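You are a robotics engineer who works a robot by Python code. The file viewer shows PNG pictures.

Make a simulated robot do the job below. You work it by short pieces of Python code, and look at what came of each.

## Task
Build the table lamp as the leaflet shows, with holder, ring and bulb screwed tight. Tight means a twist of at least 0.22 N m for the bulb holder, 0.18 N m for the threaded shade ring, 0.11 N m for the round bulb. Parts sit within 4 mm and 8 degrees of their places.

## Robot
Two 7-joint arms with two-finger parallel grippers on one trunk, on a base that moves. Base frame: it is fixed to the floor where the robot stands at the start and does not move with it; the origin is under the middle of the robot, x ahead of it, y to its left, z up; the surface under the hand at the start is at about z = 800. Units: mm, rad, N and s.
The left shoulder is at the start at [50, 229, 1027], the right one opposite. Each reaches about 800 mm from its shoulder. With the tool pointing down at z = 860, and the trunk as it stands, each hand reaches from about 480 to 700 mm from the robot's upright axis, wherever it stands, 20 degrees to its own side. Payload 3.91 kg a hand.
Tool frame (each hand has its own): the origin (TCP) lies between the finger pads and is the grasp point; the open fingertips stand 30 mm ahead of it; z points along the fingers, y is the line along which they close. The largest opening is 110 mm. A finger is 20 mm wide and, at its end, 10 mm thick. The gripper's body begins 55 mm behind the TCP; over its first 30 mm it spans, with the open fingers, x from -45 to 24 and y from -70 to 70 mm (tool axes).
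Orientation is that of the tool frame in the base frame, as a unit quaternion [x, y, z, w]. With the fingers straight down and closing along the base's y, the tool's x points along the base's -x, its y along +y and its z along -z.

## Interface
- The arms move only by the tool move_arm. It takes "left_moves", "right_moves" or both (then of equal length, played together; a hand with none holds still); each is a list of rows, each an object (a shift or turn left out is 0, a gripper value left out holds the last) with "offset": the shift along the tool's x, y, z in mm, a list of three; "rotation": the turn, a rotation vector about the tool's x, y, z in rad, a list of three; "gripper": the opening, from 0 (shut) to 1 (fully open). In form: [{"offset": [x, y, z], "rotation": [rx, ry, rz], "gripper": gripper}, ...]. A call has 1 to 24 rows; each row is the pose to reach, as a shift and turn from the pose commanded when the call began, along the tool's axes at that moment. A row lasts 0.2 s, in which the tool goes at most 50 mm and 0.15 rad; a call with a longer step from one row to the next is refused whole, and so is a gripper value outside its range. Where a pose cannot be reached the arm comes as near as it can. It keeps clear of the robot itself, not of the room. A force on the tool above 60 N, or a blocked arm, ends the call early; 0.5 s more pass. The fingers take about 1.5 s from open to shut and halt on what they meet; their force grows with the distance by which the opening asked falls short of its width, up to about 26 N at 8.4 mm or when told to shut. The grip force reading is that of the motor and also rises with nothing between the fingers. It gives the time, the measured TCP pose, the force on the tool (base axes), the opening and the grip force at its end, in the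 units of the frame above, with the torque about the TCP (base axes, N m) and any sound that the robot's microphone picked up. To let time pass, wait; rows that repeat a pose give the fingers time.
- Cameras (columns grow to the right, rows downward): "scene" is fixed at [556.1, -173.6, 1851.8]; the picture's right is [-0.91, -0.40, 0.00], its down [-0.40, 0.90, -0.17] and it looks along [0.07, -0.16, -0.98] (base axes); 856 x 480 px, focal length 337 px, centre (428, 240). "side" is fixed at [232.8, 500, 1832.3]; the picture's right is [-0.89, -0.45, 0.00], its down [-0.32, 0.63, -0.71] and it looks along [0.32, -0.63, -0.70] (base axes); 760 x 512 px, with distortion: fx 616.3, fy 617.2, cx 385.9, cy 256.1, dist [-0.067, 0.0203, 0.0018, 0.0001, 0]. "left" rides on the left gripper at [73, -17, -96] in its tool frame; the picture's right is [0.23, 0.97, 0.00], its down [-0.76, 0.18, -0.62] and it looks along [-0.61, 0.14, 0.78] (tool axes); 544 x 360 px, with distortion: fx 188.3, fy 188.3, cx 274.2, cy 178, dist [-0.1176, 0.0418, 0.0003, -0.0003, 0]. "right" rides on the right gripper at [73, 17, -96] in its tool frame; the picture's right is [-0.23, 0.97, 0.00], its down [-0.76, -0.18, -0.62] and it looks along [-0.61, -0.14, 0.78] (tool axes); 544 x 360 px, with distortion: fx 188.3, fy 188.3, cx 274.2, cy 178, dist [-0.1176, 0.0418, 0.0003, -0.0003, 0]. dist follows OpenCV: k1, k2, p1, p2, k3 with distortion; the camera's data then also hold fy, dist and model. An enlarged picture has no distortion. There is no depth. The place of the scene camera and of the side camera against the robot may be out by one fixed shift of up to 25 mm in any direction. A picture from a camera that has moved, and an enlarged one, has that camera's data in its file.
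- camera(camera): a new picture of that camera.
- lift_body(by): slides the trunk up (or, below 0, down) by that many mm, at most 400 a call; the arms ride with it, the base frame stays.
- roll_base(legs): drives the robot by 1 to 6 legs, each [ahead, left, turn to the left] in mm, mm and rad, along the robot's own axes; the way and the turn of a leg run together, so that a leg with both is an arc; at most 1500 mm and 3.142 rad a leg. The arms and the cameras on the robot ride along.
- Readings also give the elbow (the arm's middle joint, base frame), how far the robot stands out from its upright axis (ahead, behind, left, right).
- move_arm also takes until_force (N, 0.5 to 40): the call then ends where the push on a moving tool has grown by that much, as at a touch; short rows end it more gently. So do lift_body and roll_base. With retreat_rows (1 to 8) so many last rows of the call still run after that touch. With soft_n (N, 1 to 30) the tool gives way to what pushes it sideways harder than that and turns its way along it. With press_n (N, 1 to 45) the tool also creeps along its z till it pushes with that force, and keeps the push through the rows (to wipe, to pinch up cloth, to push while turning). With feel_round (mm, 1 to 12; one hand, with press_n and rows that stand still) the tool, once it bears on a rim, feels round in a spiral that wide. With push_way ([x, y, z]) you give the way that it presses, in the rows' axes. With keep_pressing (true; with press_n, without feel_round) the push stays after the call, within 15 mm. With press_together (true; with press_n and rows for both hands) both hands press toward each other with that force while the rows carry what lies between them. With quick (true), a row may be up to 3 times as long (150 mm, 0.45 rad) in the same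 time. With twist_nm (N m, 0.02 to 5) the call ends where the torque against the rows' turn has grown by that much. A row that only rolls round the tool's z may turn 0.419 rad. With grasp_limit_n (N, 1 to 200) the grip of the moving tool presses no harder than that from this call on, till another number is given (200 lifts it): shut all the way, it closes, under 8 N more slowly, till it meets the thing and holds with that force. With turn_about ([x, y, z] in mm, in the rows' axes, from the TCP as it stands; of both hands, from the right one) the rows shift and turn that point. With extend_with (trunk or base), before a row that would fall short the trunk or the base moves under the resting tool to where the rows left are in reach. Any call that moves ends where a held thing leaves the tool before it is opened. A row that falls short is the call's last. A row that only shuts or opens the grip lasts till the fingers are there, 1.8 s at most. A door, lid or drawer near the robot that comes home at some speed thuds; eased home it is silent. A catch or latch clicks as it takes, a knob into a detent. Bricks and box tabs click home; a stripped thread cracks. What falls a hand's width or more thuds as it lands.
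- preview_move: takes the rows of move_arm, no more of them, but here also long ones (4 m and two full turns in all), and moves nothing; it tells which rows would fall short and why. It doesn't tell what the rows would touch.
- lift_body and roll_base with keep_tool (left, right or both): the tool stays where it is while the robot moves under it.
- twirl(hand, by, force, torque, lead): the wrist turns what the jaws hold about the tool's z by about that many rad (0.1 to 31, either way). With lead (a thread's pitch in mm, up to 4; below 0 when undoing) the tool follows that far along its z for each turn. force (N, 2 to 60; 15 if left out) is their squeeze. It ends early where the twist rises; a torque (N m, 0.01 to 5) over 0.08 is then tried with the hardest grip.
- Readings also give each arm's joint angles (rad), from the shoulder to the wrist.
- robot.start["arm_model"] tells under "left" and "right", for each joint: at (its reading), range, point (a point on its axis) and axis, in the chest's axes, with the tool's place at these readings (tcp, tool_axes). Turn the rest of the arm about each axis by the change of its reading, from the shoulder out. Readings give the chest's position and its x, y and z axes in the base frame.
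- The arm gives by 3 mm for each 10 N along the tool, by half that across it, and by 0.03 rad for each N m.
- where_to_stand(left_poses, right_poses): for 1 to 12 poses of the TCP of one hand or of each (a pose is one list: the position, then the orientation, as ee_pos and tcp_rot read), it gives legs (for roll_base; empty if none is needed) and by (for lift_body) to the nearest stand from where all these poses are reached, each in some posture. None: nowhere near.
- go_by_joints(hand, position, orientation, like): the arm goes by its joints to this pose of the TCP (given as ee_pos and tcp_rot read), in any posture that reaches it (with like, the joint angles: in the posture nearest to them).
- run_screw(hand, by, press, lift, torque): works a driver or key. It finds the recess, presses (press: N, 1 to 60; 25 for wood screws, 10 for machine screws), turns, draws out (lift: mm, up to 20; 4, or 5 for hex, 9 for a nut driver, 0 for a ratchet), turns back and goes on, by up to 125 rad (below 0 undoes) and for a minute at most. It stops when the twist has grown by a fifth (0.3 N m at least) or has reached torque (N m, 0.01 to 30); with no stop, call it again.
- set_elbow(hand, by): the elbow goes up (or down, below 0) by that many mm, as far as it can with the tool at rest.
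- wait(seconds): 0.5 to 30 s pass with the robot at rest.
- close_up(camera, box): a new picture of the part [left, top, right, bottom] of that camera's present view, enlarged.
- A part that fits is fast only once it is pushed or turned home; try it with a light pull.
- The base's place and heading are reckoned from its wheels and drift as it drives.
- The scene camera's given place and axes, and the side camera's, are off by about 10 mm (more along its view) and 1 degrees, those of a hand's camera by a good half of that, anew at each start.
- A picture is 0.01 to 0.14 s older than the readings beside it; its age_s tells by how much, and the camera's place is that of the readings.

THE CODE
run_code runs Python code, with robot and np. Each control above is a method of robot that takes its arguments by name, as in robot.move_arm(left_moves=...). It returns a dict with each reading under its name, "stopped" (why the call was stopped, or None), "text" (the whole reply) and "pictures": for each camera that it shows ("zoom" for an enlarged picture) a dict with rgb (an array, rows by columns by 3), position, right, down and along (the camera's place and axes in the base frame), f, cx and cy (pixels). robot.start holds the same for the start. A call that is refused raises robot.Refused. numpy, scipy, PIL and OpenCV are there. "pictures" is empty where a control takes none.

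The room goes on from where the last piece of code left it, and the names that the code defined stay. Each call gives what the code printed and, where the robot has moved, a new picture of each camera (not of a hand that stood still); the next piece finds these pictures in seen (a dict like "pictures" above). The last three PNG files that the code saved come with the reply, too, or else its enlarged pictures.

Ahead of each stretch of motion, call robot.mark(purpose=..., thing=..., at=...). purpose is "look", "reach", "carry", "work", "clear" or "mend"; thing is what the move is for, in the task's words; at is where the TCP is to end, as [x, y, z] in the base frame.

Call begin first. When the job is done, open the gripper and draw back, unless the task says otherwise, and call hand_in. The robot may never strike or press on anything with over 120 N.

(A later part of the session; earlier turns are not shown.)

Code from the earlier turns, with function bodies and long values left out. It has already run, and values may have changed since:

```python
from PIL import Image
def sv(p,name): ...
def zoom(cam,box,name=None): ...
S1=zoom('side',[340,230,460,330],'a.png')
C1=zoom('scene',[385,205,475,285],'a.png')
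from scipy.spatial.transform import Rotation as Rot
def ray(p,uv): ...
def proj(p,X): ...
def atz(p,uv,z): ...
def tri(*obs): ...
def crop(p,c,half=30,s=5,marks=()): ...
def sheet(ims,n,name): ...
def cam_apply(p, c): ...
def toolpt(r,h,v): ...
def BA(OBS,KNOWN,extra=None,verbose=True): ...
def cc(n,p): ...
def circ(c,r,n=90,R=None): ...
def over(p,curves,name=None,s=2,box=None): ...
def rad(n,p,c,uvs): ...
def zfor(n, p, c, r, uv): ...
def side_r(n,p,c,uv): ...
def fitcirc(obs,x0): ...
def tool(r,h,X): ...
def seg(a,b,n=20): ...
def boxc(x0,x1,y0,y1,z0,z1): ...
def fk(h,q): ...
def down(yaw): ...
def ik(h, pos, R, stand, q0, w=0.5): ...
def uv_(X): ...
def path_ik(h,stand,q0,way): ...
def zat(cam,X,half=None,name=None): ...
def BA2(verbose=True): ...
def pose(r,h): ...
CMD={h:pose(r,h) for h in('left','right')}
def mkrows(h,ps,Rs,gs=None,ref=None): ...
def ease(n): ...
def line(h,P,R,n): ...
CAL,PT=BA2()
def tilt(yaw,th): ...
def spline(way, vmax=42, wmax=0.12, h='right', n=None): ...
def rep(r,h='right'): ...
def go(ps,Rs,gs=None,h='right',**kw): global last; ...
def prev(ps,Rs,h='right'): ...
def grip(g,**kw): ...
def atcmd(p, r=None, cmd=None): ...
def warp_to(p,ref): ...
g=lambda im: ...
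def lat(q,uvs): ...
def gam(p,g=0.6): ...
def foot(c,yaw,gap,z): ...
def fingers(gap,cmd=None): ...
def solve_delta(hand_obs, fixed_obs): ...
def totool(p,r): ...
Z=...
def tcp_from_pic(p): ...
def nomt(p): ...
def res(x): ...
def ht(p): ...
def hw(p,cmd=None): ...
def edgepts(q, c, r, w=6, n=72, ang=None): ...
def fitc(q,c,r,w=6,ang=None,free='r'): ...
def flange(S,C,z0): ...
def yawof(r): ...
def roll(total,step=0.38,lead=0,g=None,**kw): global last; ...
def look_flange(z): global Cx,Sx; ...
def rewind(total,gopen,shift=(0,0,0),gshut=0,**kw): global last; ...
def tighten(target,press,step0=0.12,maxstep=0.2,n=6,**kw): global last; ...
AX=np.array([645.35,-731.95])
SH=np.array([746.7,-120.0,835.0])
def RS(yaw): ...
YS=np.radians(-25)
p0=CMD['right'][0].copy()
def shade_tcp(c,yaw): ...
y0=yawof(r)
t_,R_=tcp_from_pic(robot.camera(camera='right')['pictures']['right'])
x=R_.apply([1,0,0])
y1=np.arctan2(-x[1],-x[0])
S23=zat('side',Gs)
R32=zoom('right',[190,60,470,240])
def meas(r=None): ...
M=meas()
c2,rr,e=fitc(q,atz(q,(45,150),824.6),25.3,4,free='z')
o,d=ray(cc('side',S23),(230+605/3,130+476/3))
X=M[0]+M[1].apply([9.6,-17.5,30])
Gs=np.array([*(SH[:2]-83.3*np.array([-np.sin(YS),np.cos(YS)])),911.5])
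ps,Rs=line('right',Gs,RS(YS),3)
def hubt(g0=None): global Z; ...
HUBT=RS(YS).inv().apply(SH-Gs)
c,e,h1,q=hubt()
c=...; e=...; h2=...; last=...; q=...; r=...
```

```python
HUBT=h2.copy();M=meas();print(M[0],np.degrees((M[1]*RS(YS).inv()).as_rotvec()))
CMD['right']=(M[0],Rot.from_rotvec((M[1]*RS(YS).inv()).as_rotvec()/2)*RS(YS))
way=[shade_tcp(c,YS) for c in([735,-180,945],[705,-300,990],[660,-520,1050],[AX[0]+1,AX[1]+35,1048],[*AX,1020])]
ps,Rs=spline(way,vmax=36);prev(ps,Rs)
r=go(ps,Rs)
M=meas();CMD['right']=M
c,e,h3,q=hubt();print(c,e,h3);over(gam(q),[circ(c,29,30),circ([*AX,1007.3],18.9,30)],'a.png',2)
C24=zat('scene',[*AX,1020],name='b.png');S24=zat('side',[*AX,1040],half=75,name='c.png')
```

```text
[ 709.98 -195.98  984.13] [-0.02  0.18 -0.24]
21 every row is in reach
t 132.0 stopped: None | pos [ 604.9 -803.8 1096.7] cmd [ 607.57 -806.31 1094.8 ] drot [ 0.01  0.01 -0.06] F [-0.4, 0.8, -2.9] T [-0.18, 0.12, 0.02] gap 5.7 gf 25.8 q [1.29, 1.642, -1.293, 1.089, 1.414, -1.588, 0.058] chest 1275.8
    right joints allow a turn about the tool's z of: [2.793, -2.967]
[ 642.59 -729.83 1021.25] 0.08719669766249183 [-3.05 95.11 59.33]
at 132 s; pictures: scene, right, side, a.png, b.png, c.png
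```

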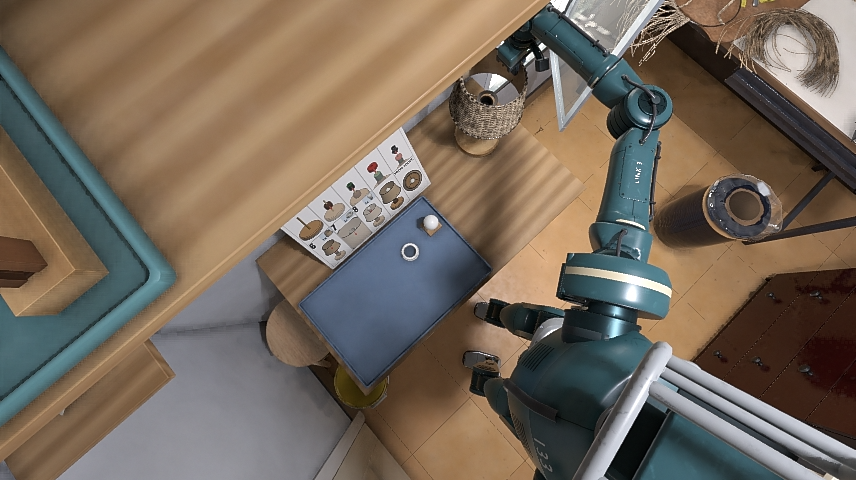

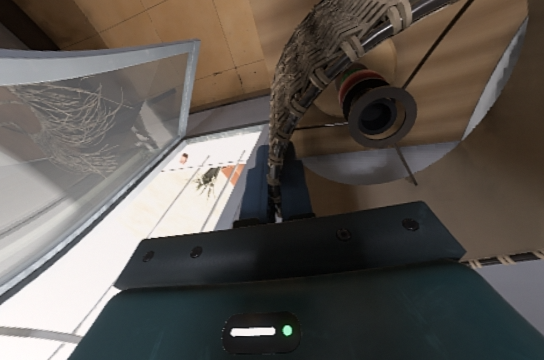

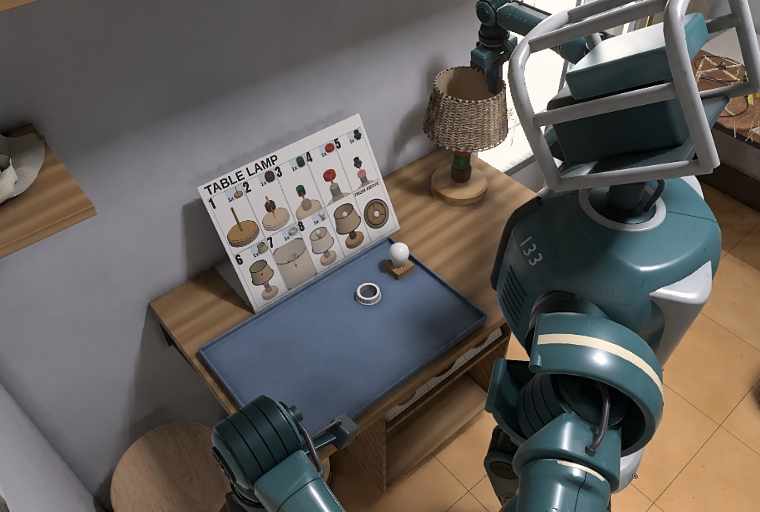

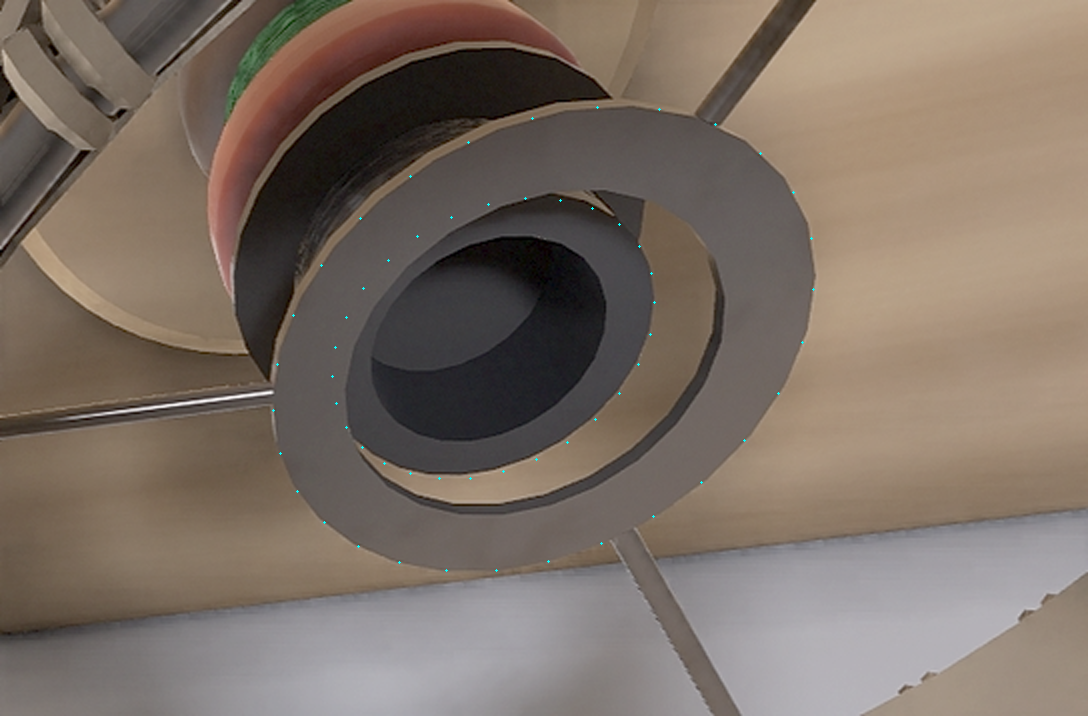

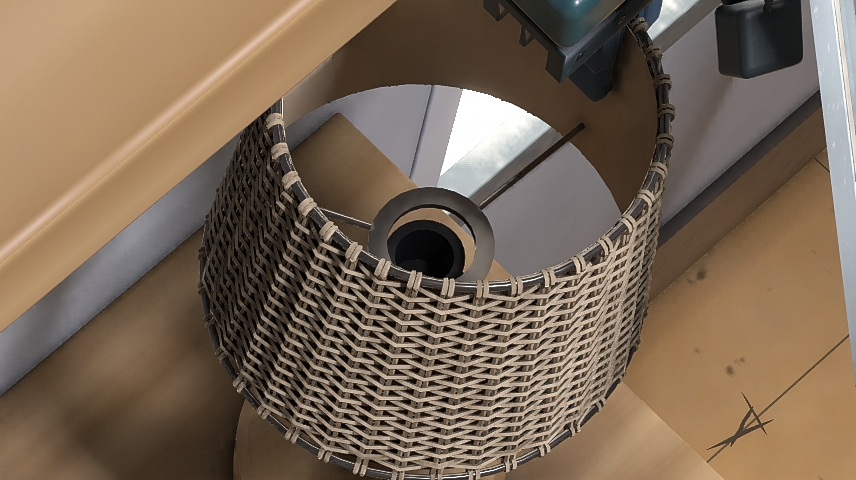

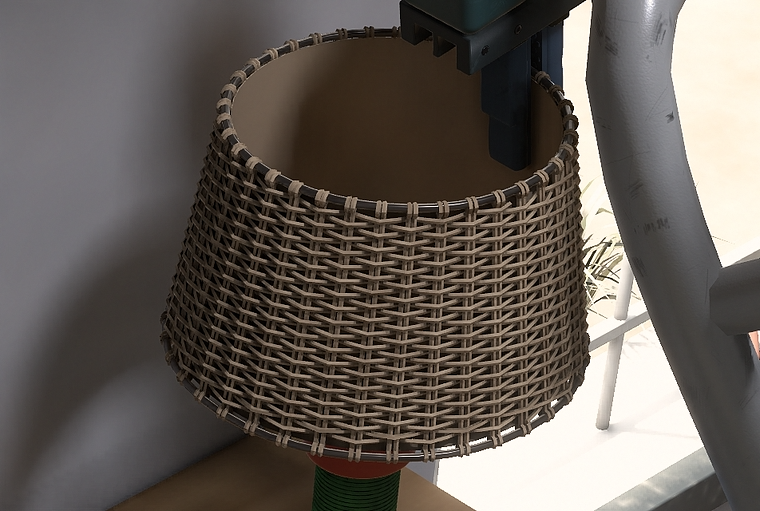

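```python
HT=np.array([*AX,1007.3])
def shifted(q,d):
    q=dict(q);q['position']=q['position']+d;return q
def hub_offset(q,c,Cz):
    hc,_,e1=fitc(q,HT,13.73,5,free='z');q2=shifted(q,HT-hc)
    qs=cc('scene',Cz);sc_,_,e2=fitc(qs,HT,13.73,3,ang=np.arange(190,370,6),free=None)
    hs,r3,e3=fitc(qs,c+HT-hc,29,6,ang=np.arange(150,370,5))
    hh,r4,e4=fitc(q2,c+HT-hc,20.25,3);print('holder',hc,e1,sc_,e2,'hub',hs,r3,e3,hh,r4,e4,c+HT-hc)
    return tri((qs,proj(qs,hs)),(q2,proj(q2,c+HT-hc)))
X,e=hub_offset(q,c,C24);print(X-HT,e)
```

```text
holder [ 644.27 -732.   1007.9 ] 0.05772723846444894 [ 645.33 -732.14 1007.3 ] 0.05915726429930945 hub [ 643.39 -730.3  1020.65] 29.00564004171231 0.12508326142831017 [ 643.67 -729.77 1020.65] 20.362519589790768 0.06409306890799016 [ 643.67 -729.78 1020.65]
[-2.04  2.11 14.03] [0.02 0.02]
at 132 s; pictures: none, as the robot has not moved
```

```python
p,R=CMD['right']
r=go([p+[1.2,-1.2,-3],p+[1.9,-2.0,-6.5],p+[1.9,-2.0,-8.5]],[R]*3)
c,e,h3,q=hubt();C24=zat('scene',[*AX,1020])
hc,_,e1=fitc(q,HT,13.73,7,free='z');print('hand only',c-hc,e1)
X,e=hub_offset(q,c,C24);print(X-HT,e);over(gam(q),[circ(c,29,30),circ(hc,13.73,30)],'a.png',1);
Image.fromarray(crop(gam(C24),(428,240),80,4)).save('b.png')
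```

```text
t 132.8 stopped: None | pos [ 608.1 -806.2 1088.2] cmd [ 606.5  -806.   1087.78] drot [ 0.08  0.08 -0.03] F [0.1, 0.3, -2.4] T [-0.16, 0.1, 0.0] gap 5.7 gf 26.1 q [1.278, 1.621, -1.306, 1.054, 1.421, -1.564, 0.047] chest 1275.8
    right joints allow a turn about the tool's z of: [2.967, -2.967]
hand only [ 0.32 -1.28  6.52] 0.04917348306340141
holder [ 643.26 -732.01 1010.08] 0.26354236897002625 [ 645.32 -732.14 1007.3 ] 0.05828971829504059 hub [ 646.92 -733.74 1011.78] 28.96640402175149 0.09323728732421266 [ 645.56 -731.9  1011.78] 20.16684392095999 0.05595475478786405 [ 645.03 -731.99 1011.78]
[ 0.56 -0.6   5.  ] [1.16 1.16]
at 133 s; pictures: scene, right, side, a.png, b.png
```

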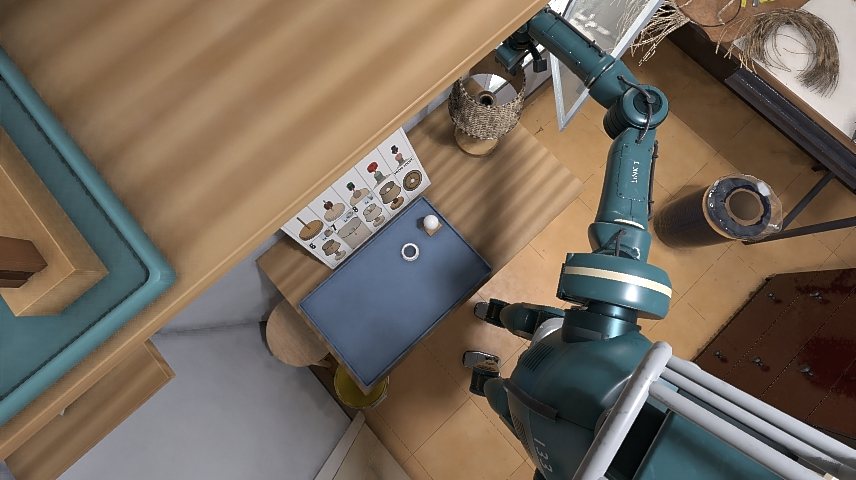

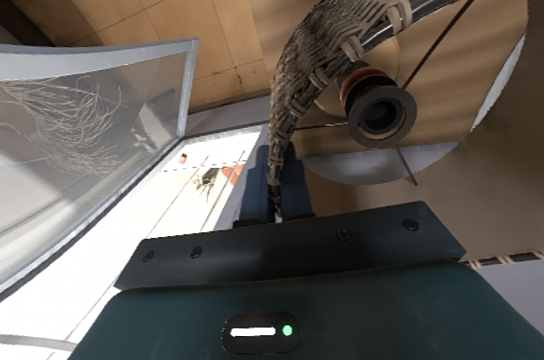

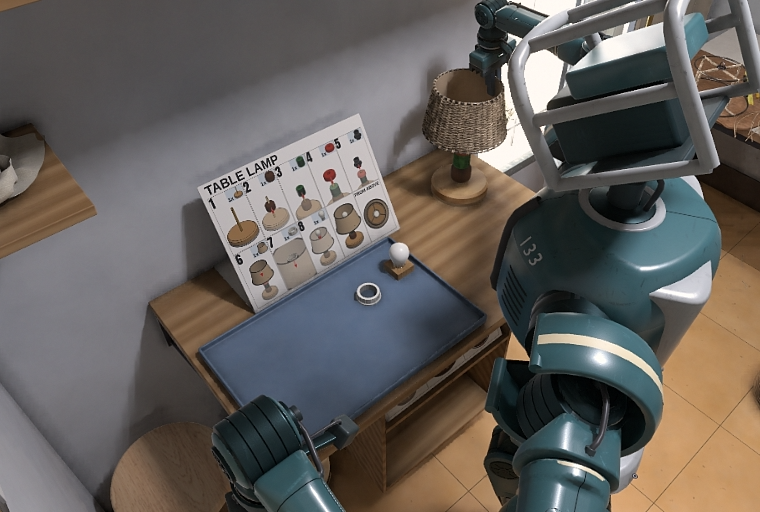

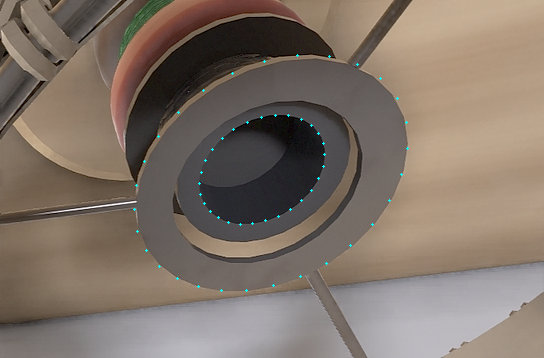

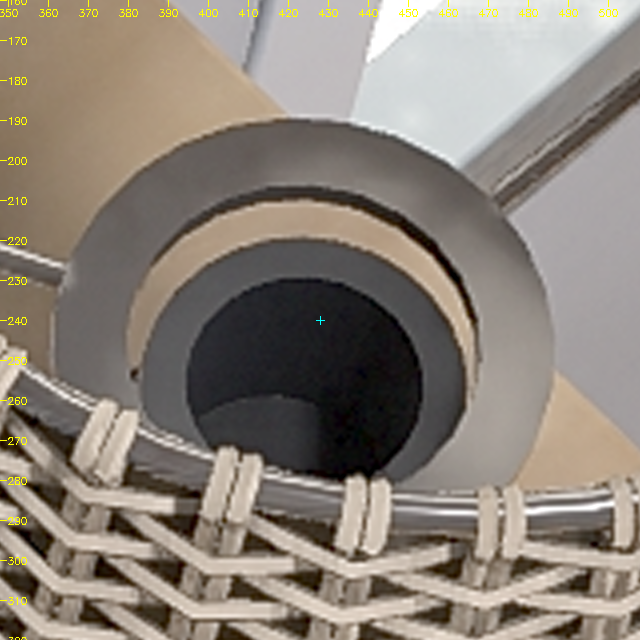

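```python
hc,_,e1=fitc(q,hc,13.73,3,free='z');q2=shifted(q,HT-hc)
hh,r4,e4=fitc(q2,c+HT-hc,20.25,3,free='z');ho,_,e5=fitc(q2,c+HT-hc,29,3,ang=np.arange(-100,100,4),free='z');print(hc,e1,hh-HT,e4,ho-HT,e5,h3)
qs=cc('scene',C24);X,e=tri((qs,proj(qs,[646.92,-733.74+0.2,1011.78])),(q2,proj(q2,hh)));print(X-HT,e)
```

```text
[ 642.61 -730.77 1008.07] 0.05646881582923591 [ 1.24 -1.14  5.81] 0.056998379768813834 [ 2.12 -0.99  4.35] 0.0662924195829504 [-1.74 93.95 57.68]
[ 1.51 -1.09  5.28] [0.03 0.03]
at 133 s; pictures: none, as the robot has not moved
```

```python
p,R=CMD['right'];p=p+[-1.3,1.0,0]
zs=[-0.5,-1.5,-2.5,-3.7,-5,-7,-10,-15,-20,-25,-30,-33,-34.5,-36,-37,-38,-39,-40,-41,-42]
r=go([p+[0,0,z] for z in zs],[R]*len(zs),until_force=3.5)
CMD['right']=meas()
c,e,h3,q=hubt();C24=zat('scene',[*AX,1020]);print(c,h3)
over(gam(q),[circ(c,29,30)],'a.png',2);
Image.fromarray(crop(gam(C24),(428,270),80,4)).save('b.png')
```

```text
t 136.9 stopped: stopped in row 18 (right hand): the force on the tool changed by as much as was asked; the commanded pose now lies on the row's line, as far along as the tool got | pos [ 607.  -806.6 1052.6] cmd [ 605.2  -805.   1045.78] drot [ 0.19  0.04 -0.26] F [1.0, -0.1, 0.3] T [-0.08, 0.03, 0.02] gap 5.7 gf 25.9 q [1.206, 1.614, -1.374, 1.049, 1.494, -1.445, 0.063] chest 1275.8
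    right joints allow a turn about the tool's z of: [2.793, -2.967]
    stopped in row 18 (right hand): the force on the tool changed by as much as was asked; the commanded pose now lies on the row's line, as far along as the tool got
[ 644.55 -732.18  978.36] [-1.85 94.34 58.65]
at 137 s; pictures: scene, right, side, a.png, b.png
```

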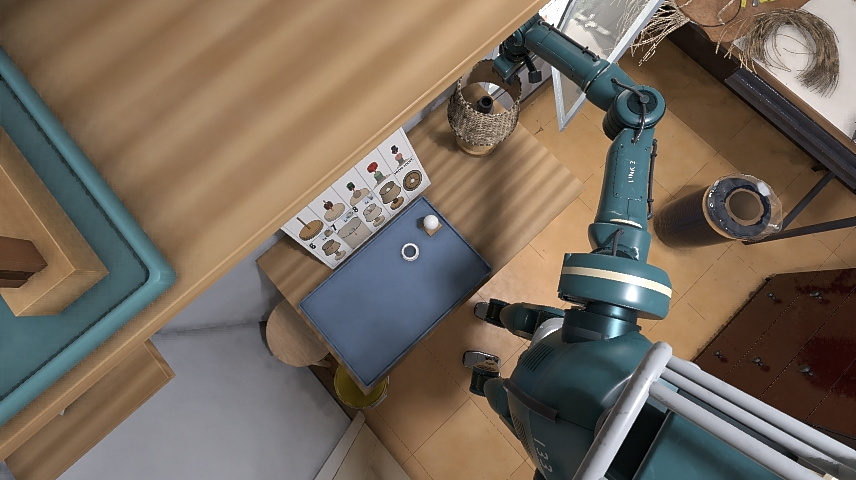

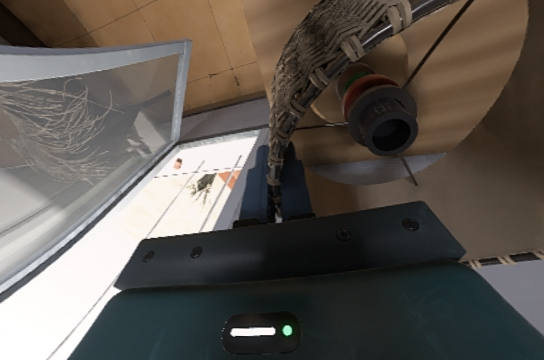

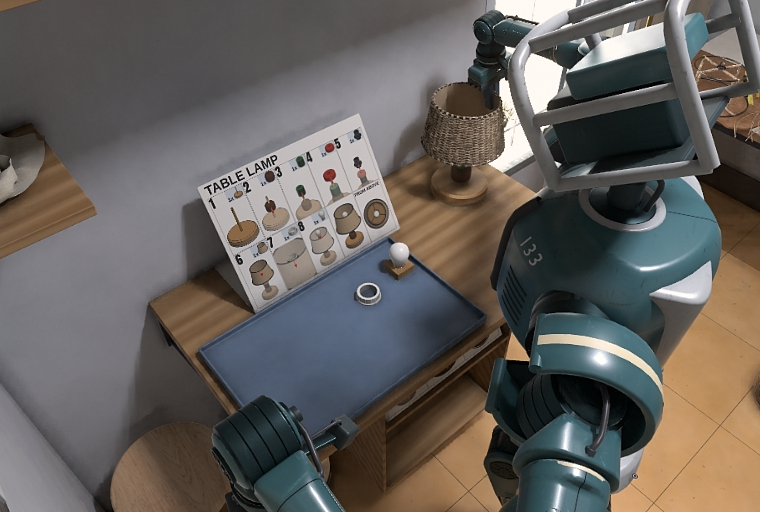

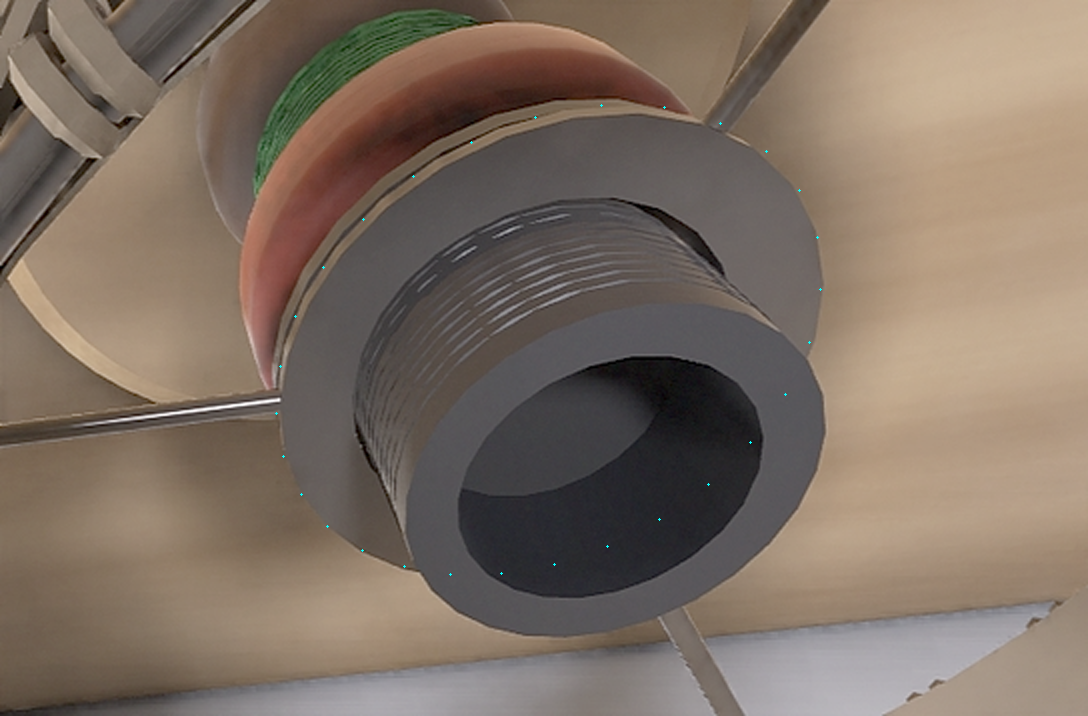

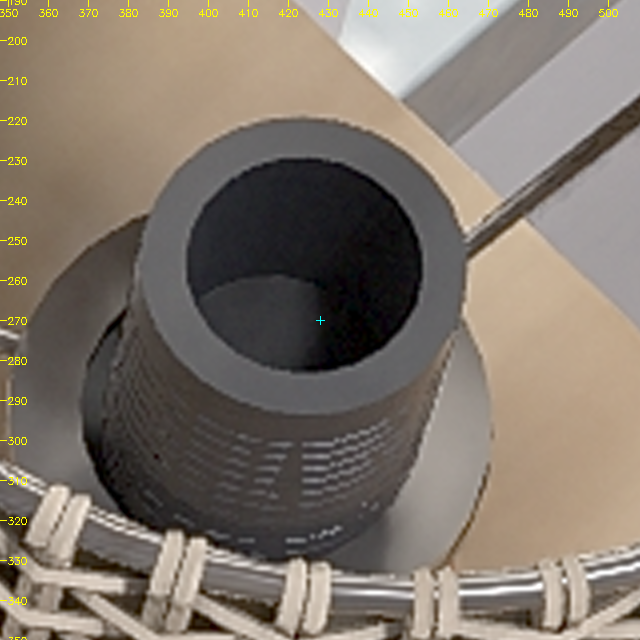

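```python
print('ring radii',fitc(cc('scene',C1),PT['ring'],25.2,2.5,ang=np.arange(0,360,5)),fitc(cc('side',S1),PT['ring'],25.2,2.5),fitc(cc('scene',C1),PT['ring'],19.3,2.5),fitc(cc('side',S1),PT['ring'],19.3,2.5))
CMD['right']=(CMD['right'][0],RS(YS));p0=CMD['right'][0].copy();zt=RS(YS).apply([0,0,1])
RN=down(0.45);Gn=np.array([*PT['ring'][:2],843.5])
ps,Rs=spline([(p0-40*zt,RS(YS)),(p0-72*zt+[-4,6,0],RS(YS)),([590,-640,1130],down(-0.2)),([615,-470,1075],down(0.1)),([672,-305,955],RN),(Gn+[0,0,55],RN),(Gn+[0,0,19],RN)],vmax=44,wmax=0.14);prev(ps,Rs)
robot.mark(purpose='clear',thing='shade',at=(p0-72*zt).tolist())
r=grip(0.3)
robot.mark(purpose='reach',thing='threaded shade ring',at=Gn.tolist())
r=go(ps,Rs,[0.3]*5+[0.64]*(len(ps)-5))
CMD['right']=meas()
R33=zat('right',PT['ring'],half=55);q=hw(R33)
over(q,[circ(PT['ring'],19.3,30),circ(PT['ring'],25.2,40)],'a.png',2)
S25=zat('side',PT['ring']);over(gam(cc('side',S25)),fingers(r['right_finger_gap']+1.8),'b.png',3,(230,100,530,350));
```

```text
ring radii (array([ 682.09, -281.6 ,  824.64]), np.float64(25.108839350668937), np.float64(0.13182598959925151)) (array([ 682.3 , -281.74,  824.64]), np.float64(24.97893874188542), np.float64(0.10932546630240658)) (array([ 682.09, -281.59,  824.64]), np.float64(19.53374011496604), np.float64(0.1288560695890748)) (array([ 682.32, -281.73,  824.64]), np.float64(19.65322759679348), np.float64(0.01454259964362059))
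19 every row is in reach
t 137.7 stopped: None | pos [ 607.  -806.5 1052.5] cmd [ 607.78 -806.37 1052.44] drot [ 0.14  0.08 -0.29] F [0.0, 0.8, -0.2] T [-0.03, -0.02, 0.01] gap 32.7 gf 0.0 q [1.206, 1.614, -1.374, 1.051, 1.494, -1.445, 0.065] chest 1275.8
    right_mean force: [0.21, 0.01, 0.19]
    right joints allow a turn about the tool's z of: [2.793, -2.967]
t 141.9 stopped: None | pos [ 681.  -283.7  862.4] cmd [ 681.81 -281.57  862.5 ] drot [-0.22 -0.05 -0.02] F [1.0, -0.8, 0.3] T [0.02, 0.0, 0.01] gap 70.6 gf 0.0 q [1.005, 0.817, -1.515, 1.616, 1.152, -1.241, 0.583] chest 1277.0
    right joints allow a turn about the tool's z of: [2.443, -3.665]
at 142 s; pictures: scene, right, side, a.png, b.png
```

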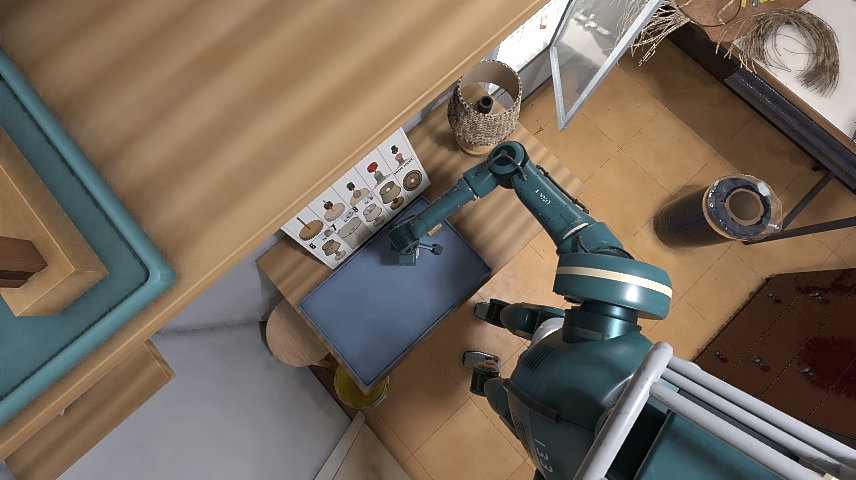

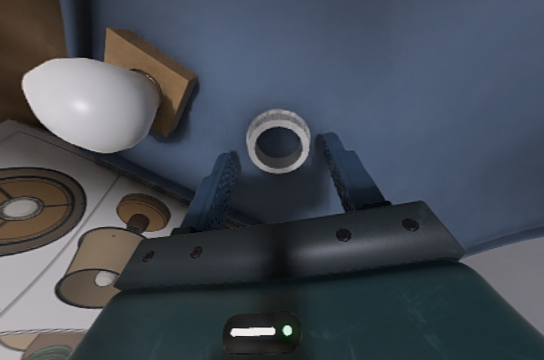

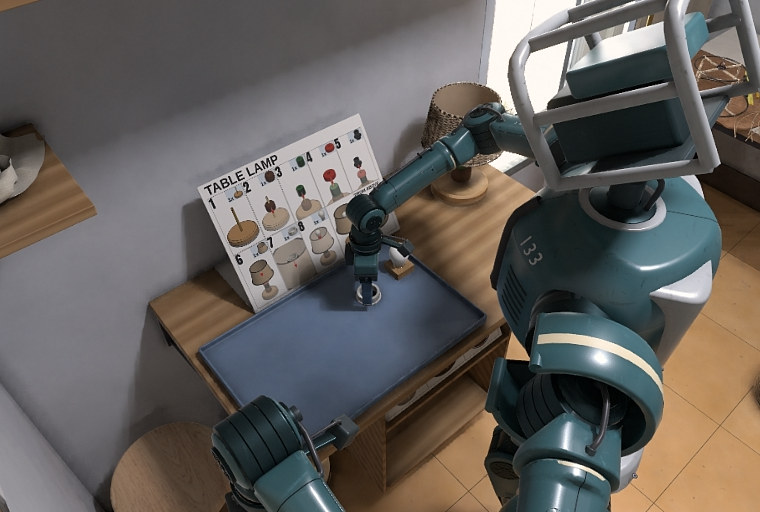

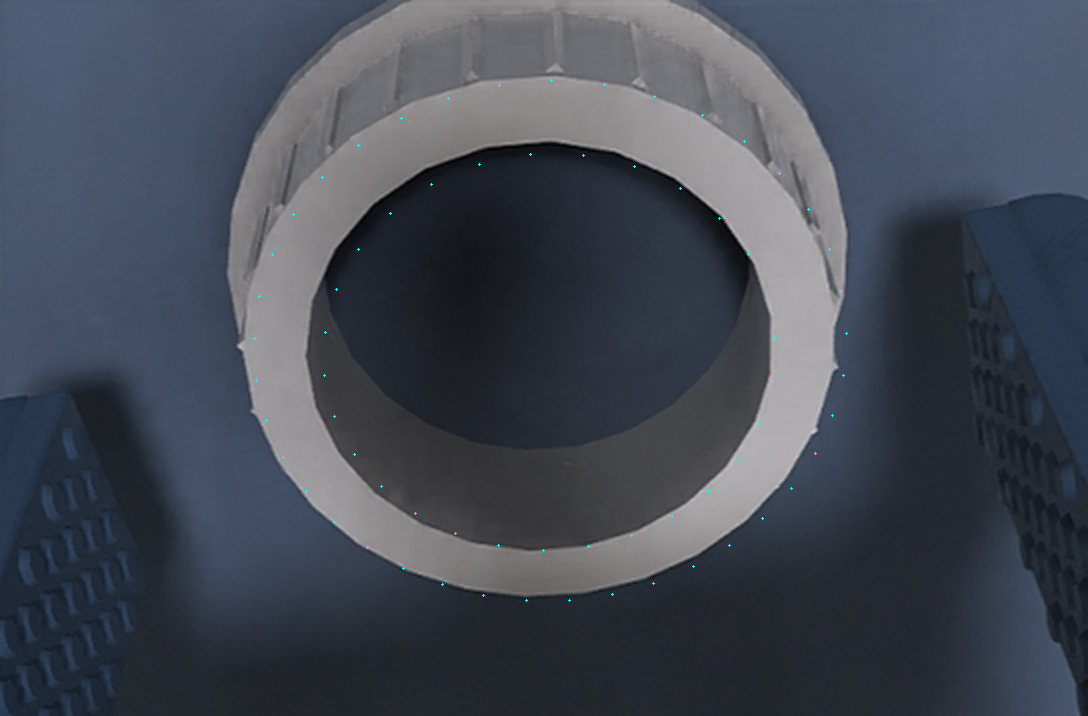

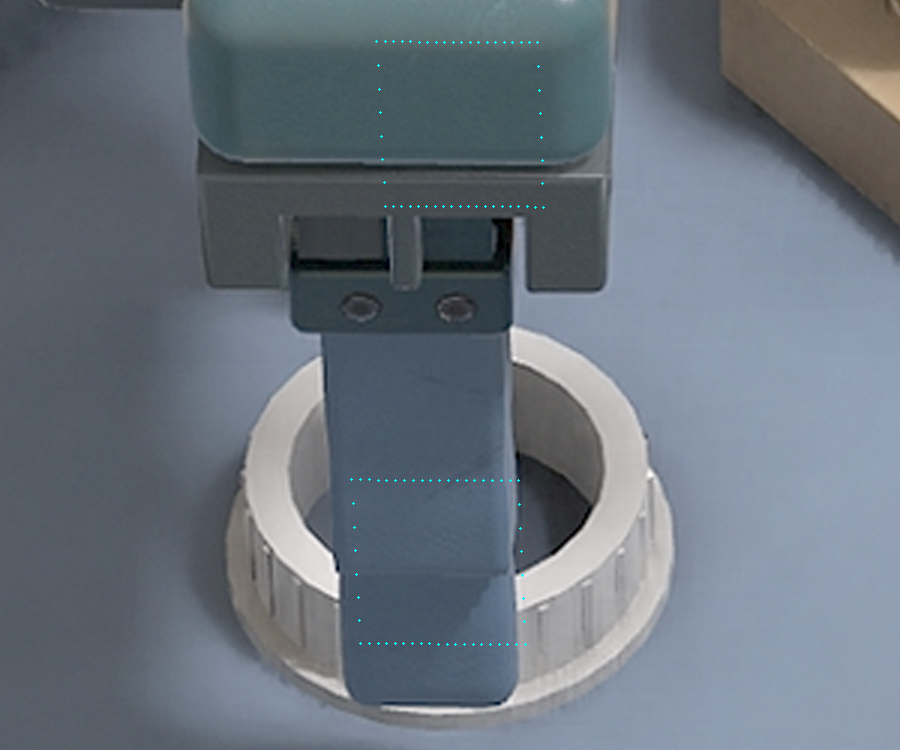

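```python
print('elbow',last['right_elbow'])
q=ht(R33);c0=atz(q,(270,177),37.5)
a=fitc(q,c0,19.65,7,free='z');b=fitc(q,a[0],25.0,3,free='z');print(a,b,fitc(q,a[0],25,3))
R34=zoom('right',[10,20,210,160],'a.png');M34=(PT['ring']+[0.3,-0.1,0]-CMD['right'][1].apply(a[0]),CMD['right'][1]);print(M34[0],CMD['right'][0])
# finger's middle in the side view against the ring's middle
qs=cc('side',S25);X=M34[0]+M34[1].apply([0,41,25]);print(proj(qs,X),230+(342+517)/2/3-.33)
```

```text
elbow [522.5, -516.3, 1158.1]
(array([ 0.25,  1.28, 36.34]), 19.65, np.float64(0.046984449932098826)) (array([ 0.15,  1.28, 36.51]), 25.0, np.float64(0.045596568414850935)) (array([ 0.24,  1.29, 36.34]), np.float64(24.968865975489013), np.float64(0.04454781745968539))
[ 682.82 -282.59  860.99] [ 682.02 -283.56  861.44]
[373.07 317.16] 372.83666666666664
at 142 s; pictures: a.png
```

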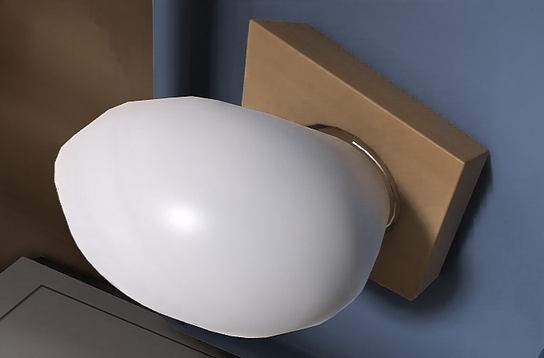

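```python
CMD['right']=M34;p,R=M34
Gn=p+R.apply([0.25,1.1,17.0])
r=go([p+(Gn-p)*s for s in(0.45,0.85,1)],[R]*3)
r=grip(0)
R35=zat('right',PT['ring'],half=55);q=ht(R35);RINGT,_,e=fitc(q,np.array([0,0,19.3]),19.65,12,free='z');print(RINGT,e)
M=meas();print(M[0],np.degrees((M[1]*R.inv()).as_rotvec()))
Ra=Rot.from_rotvec((M[1]*R.inv()).as_rotvec()/2)*R
CMD['right']=(PT['ring']+[0.3,-0.1,0]-Ra.apply(RINGT),Ra);RE=down(2.3)
ps,Rs=spline([(Gn+[0,0,55],RN),([665,-320,985],down(0.85)),([635,-480,1115],down(1.5)),([640,-660,1145],down(2.1)),([*AX,1115],RE),([*AX,1056],RE)],vmax=42,wmax=0.145);prev(ps,Rs)
```

```text
t 142.9 stopped: None | pos [ 678.7 -280.5  844.6] cmd [ 682.15 -281.77  843.99] drot [-0.03  0.06 -0.08] F [0.5, -0.8, 0.4] T [0.0, 0.0, -0.04] gap 70.6 gf 0.1 q [0.997, 0.792, -1.553, 1.578, 1.141, -1.196, 0.59] chest 1276.7
    right joints allow a turn about the tool's z of: [3.316, -3.665]
t 144.1 stopped: None | pos [ 678.1 -282.1  844.2] cmd [ 682.15 -281.77  843.99] drot [-0.03  0.06  0.03] F [-0.4, 0.5, -0.9] T [-0.02, 0.01, 0.0] gap 47.5 gf 25.8 q [0.997, 0.794, -1.552, 1.581, 1.143, -1.197, 0.59] chest 1276.7
    right_mean force: [-0.1, 0.09, 0.04]
    right joints allow a turn about the tool's z of: [3.316, -3.665]
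[-1.18 -0.1  18.74] 0.057440428960616075
[ 678.65 -281.41  843.56] [0.   0.06 0.07]
20 every row is in reach
at 144 s; pictures: scene, right, side, 301_zoom.png
```

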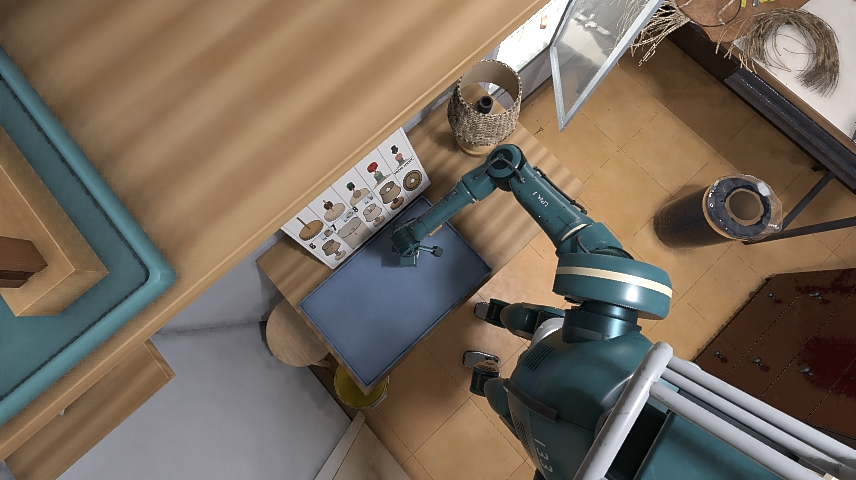

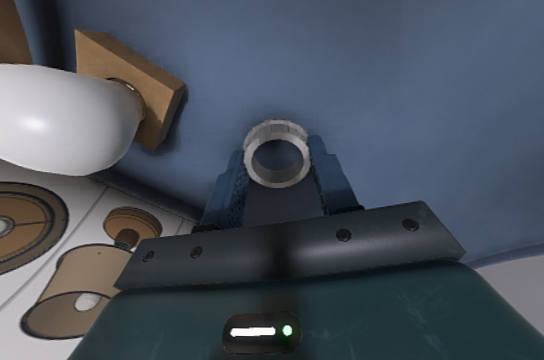

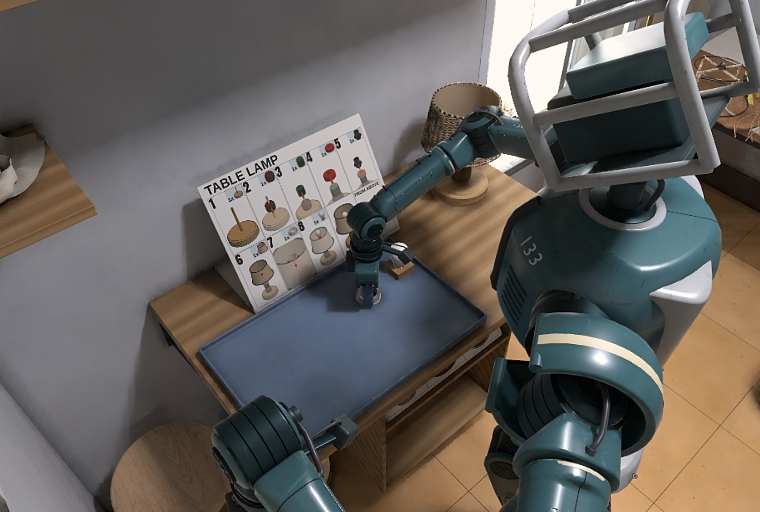

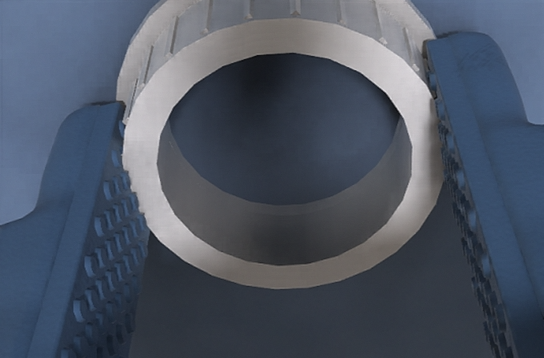

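```python
robot.mark(purpose='carry',thing='threaded shade ring',at=[*AX.tolist(),1020])
r=go(ps,Rs)
CMD['right']=meas();print(CMD['right'][0],np.degrees((CMD['right'][1]*RE.inv()).as_rotvec()))
R36=zoom('right',[220,90,335,195]);q=hw(R36)
over(gam(q),[circ(HT,13.73,30),circ([*AX,976],29,40)],'a.png',2)
C26=zat('scene',[*AX,1020]);Image.fromarray(crop(gam(C26),(428,240),110,4)).save('b.png')
```

```text
t 148.6 stopped: None | pos [ 643.2 -730.5 1056.1] cmd [ 645.35 -731.95 1056.  ] drot [ 0.29  0.37 -0.3 ] F [-0.1, 0.3, 0.6] T [0.01, 0.0, -0.01] gap 47.5 gf 26.0 q [1.206, 1.604, -1.323, 1.194, 1.628, -1.471, -2.534] chest 1275.8
    right joints allow a turn about the tool's z of: [5.411, -0.349]
[ 642.89 -730.55 1056.  ] [ 0.24  0.33 -0.25]
at 149 s; pictures: scene, right, side, a.png, b.png
```

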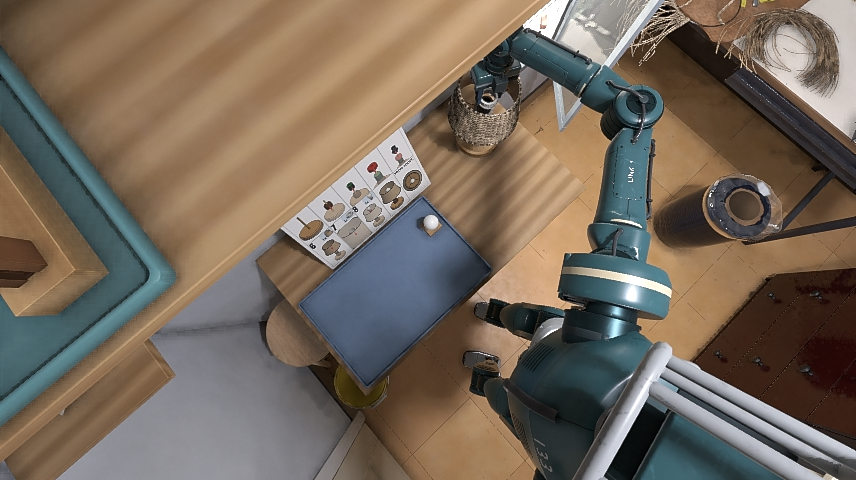

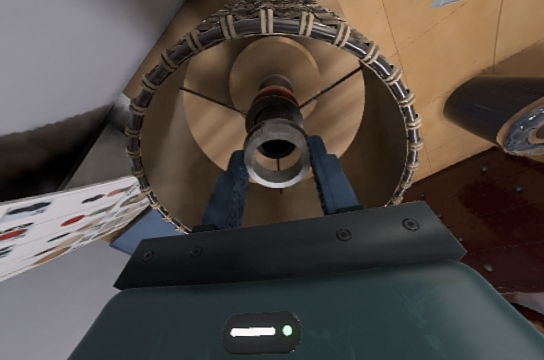

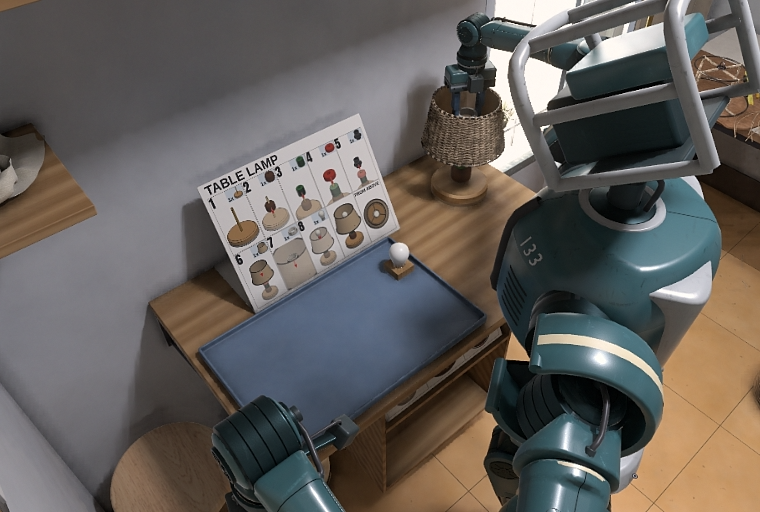

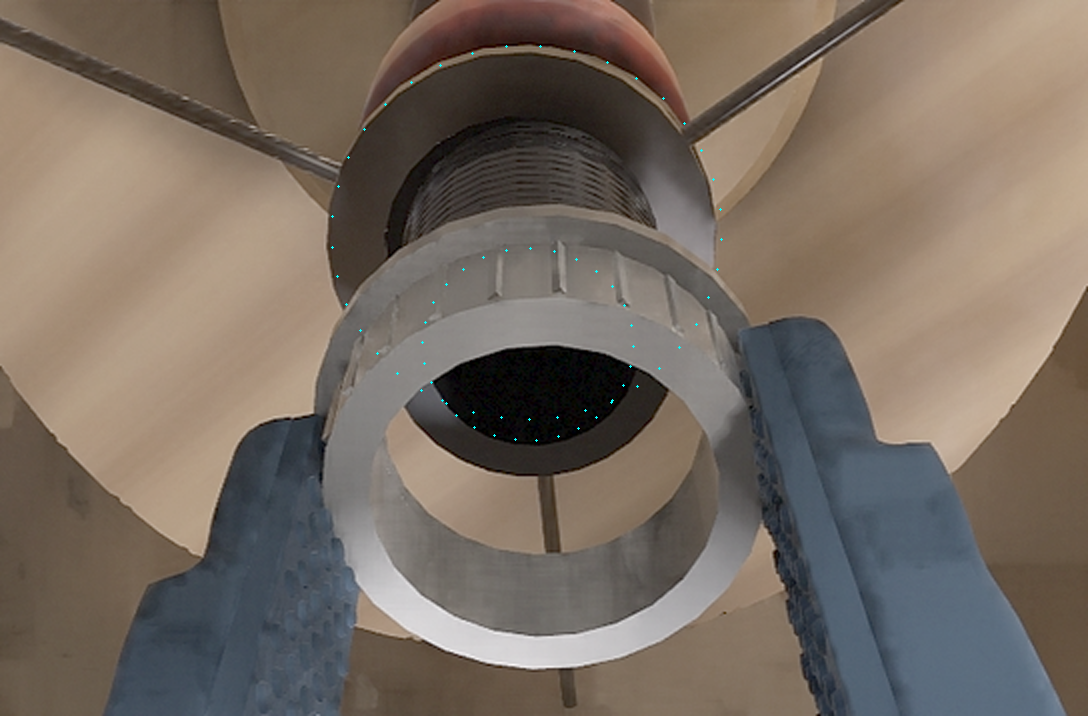

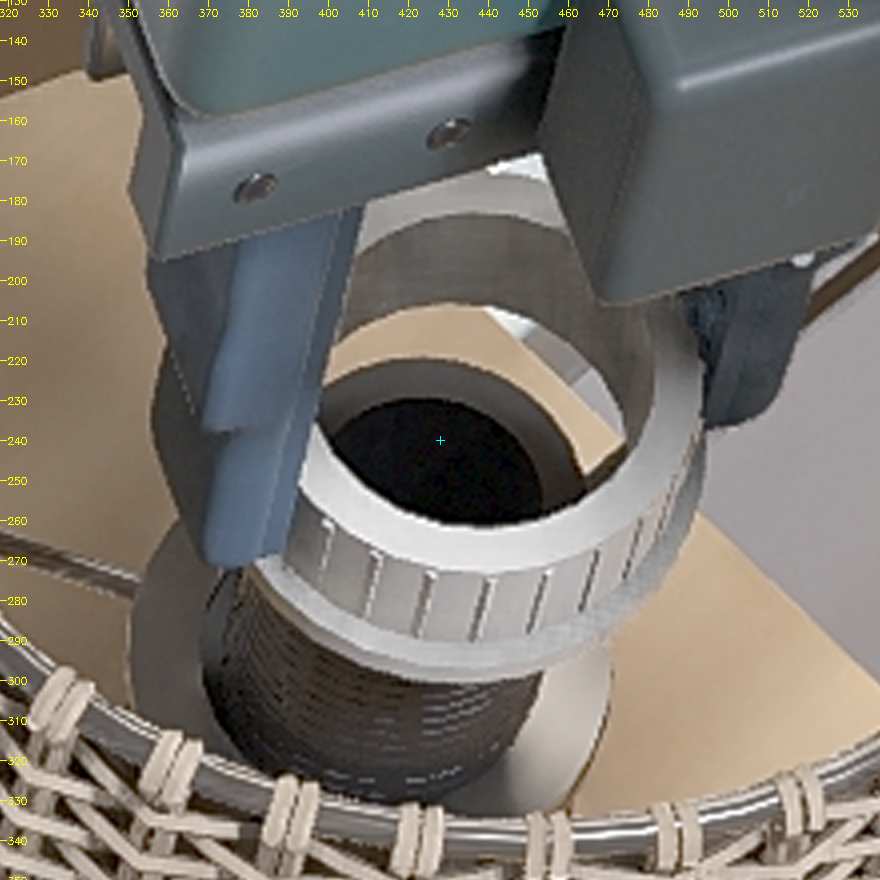

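```python
def ring_offset(Rz,Cz,guess_uv=None):
    q=hw(Rz);p,R=CMD['right'];qs=cc('scene',Cz)
    ang=np.arange(90,175,3)
    h1,_,e1=fitc(q,HT,13.73,7,ang=ang,free=None);h2,_,e2=fitc(q,h1,18.9,3,ang=ang,free=None);hc=(h1+h2)/2
    q2=shifted(q,HT-hc)
    rc_,rr,e3=fitc(q2,p+R.apply(RINGT)+HT-hc,19.65,5,free='z')
    g=rc_ if guess_uv is None else atz(qs,guess_uv,rc_[2])
    rs,rr2,e4=fitc(qs,g,19.6,3,ang=np.r_[np.arange(55,215,5),np.arange(255,325,5)],free=None)
    X,e=tri((qs,proj(qs,rs+[0,0.2,0])),(q2,proj(q2,rc_)))
    print(h1,e1,h2,e2,'ring hand',rc_-HT,e3,'scene',rs-HT,e4,'\ntri',X-HT,e);return X-HT
o_=ring_offset(R36,C26,(438.5,222.5))
```

```text
[ 644.45 -731.59 1007.3 ] 0.07403728675066823 [ 644.44 -731.61 1007.3 ] 0.07183622493081998 ring hand [-2.26  1.86 30.26] 0.07700047405474386 scene [-2.36  1.49 30.26] 0.10973012901475165 
tri [-2.3   1.78 30.35] [0.08 0.08]
at 149 s; pictures: none, as the robot has not moved
```

```python
p,R=CMD['right'];RE2=down(yawof(last))
r=go([p+[1.0,-0.8,-3.5],p+[1.6,-1.2,-8],p+[1.6,-1.2,-10.5]],[RE2]*3)
R36=zoom('right',[220,90,335,195]);C26=zat('scene',[*AX,1020])
o_=ring_offset(R36,C26)
Image.fromarray(np.hstack([crop(gam(C26),(428,240),100,3),crop(gam(R36),(272,220),150,2)])).save('b.png')
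```

```text
t 149.6 stopped: None | pos [ 648.6 -731.3 1045.9] cmd [ 644.49 -731.75 1045.5 ] drot [-0.15 -0.06  0.36] F [-0.1, -0.2, -0.2] T [-0.06, -0.01, 0.0] gap 47.5 gf 26.1 q [1.187, 1.588, -1.339, 1.176, 1.634, -1.431, -2.543] chest 1275.8
    right joints allow a turn about the tool's z of: [5.411, -0.349]
[ 648.08 -729.16 1007.3 ] 0.24225159146186748 [ 647.94 -728.68 1007.3 ] 0.3751316485146674 ring hand [-4.18 -1.89 19.4 ] 0.06757734670916449 scene [-3.07 -1.79 19.4 ] 0.6221220265868368 
tri [-3.6  -1.79 19.47] [0.57 0.57]
at 150 s; pictures: scene, right, side, b.png
```

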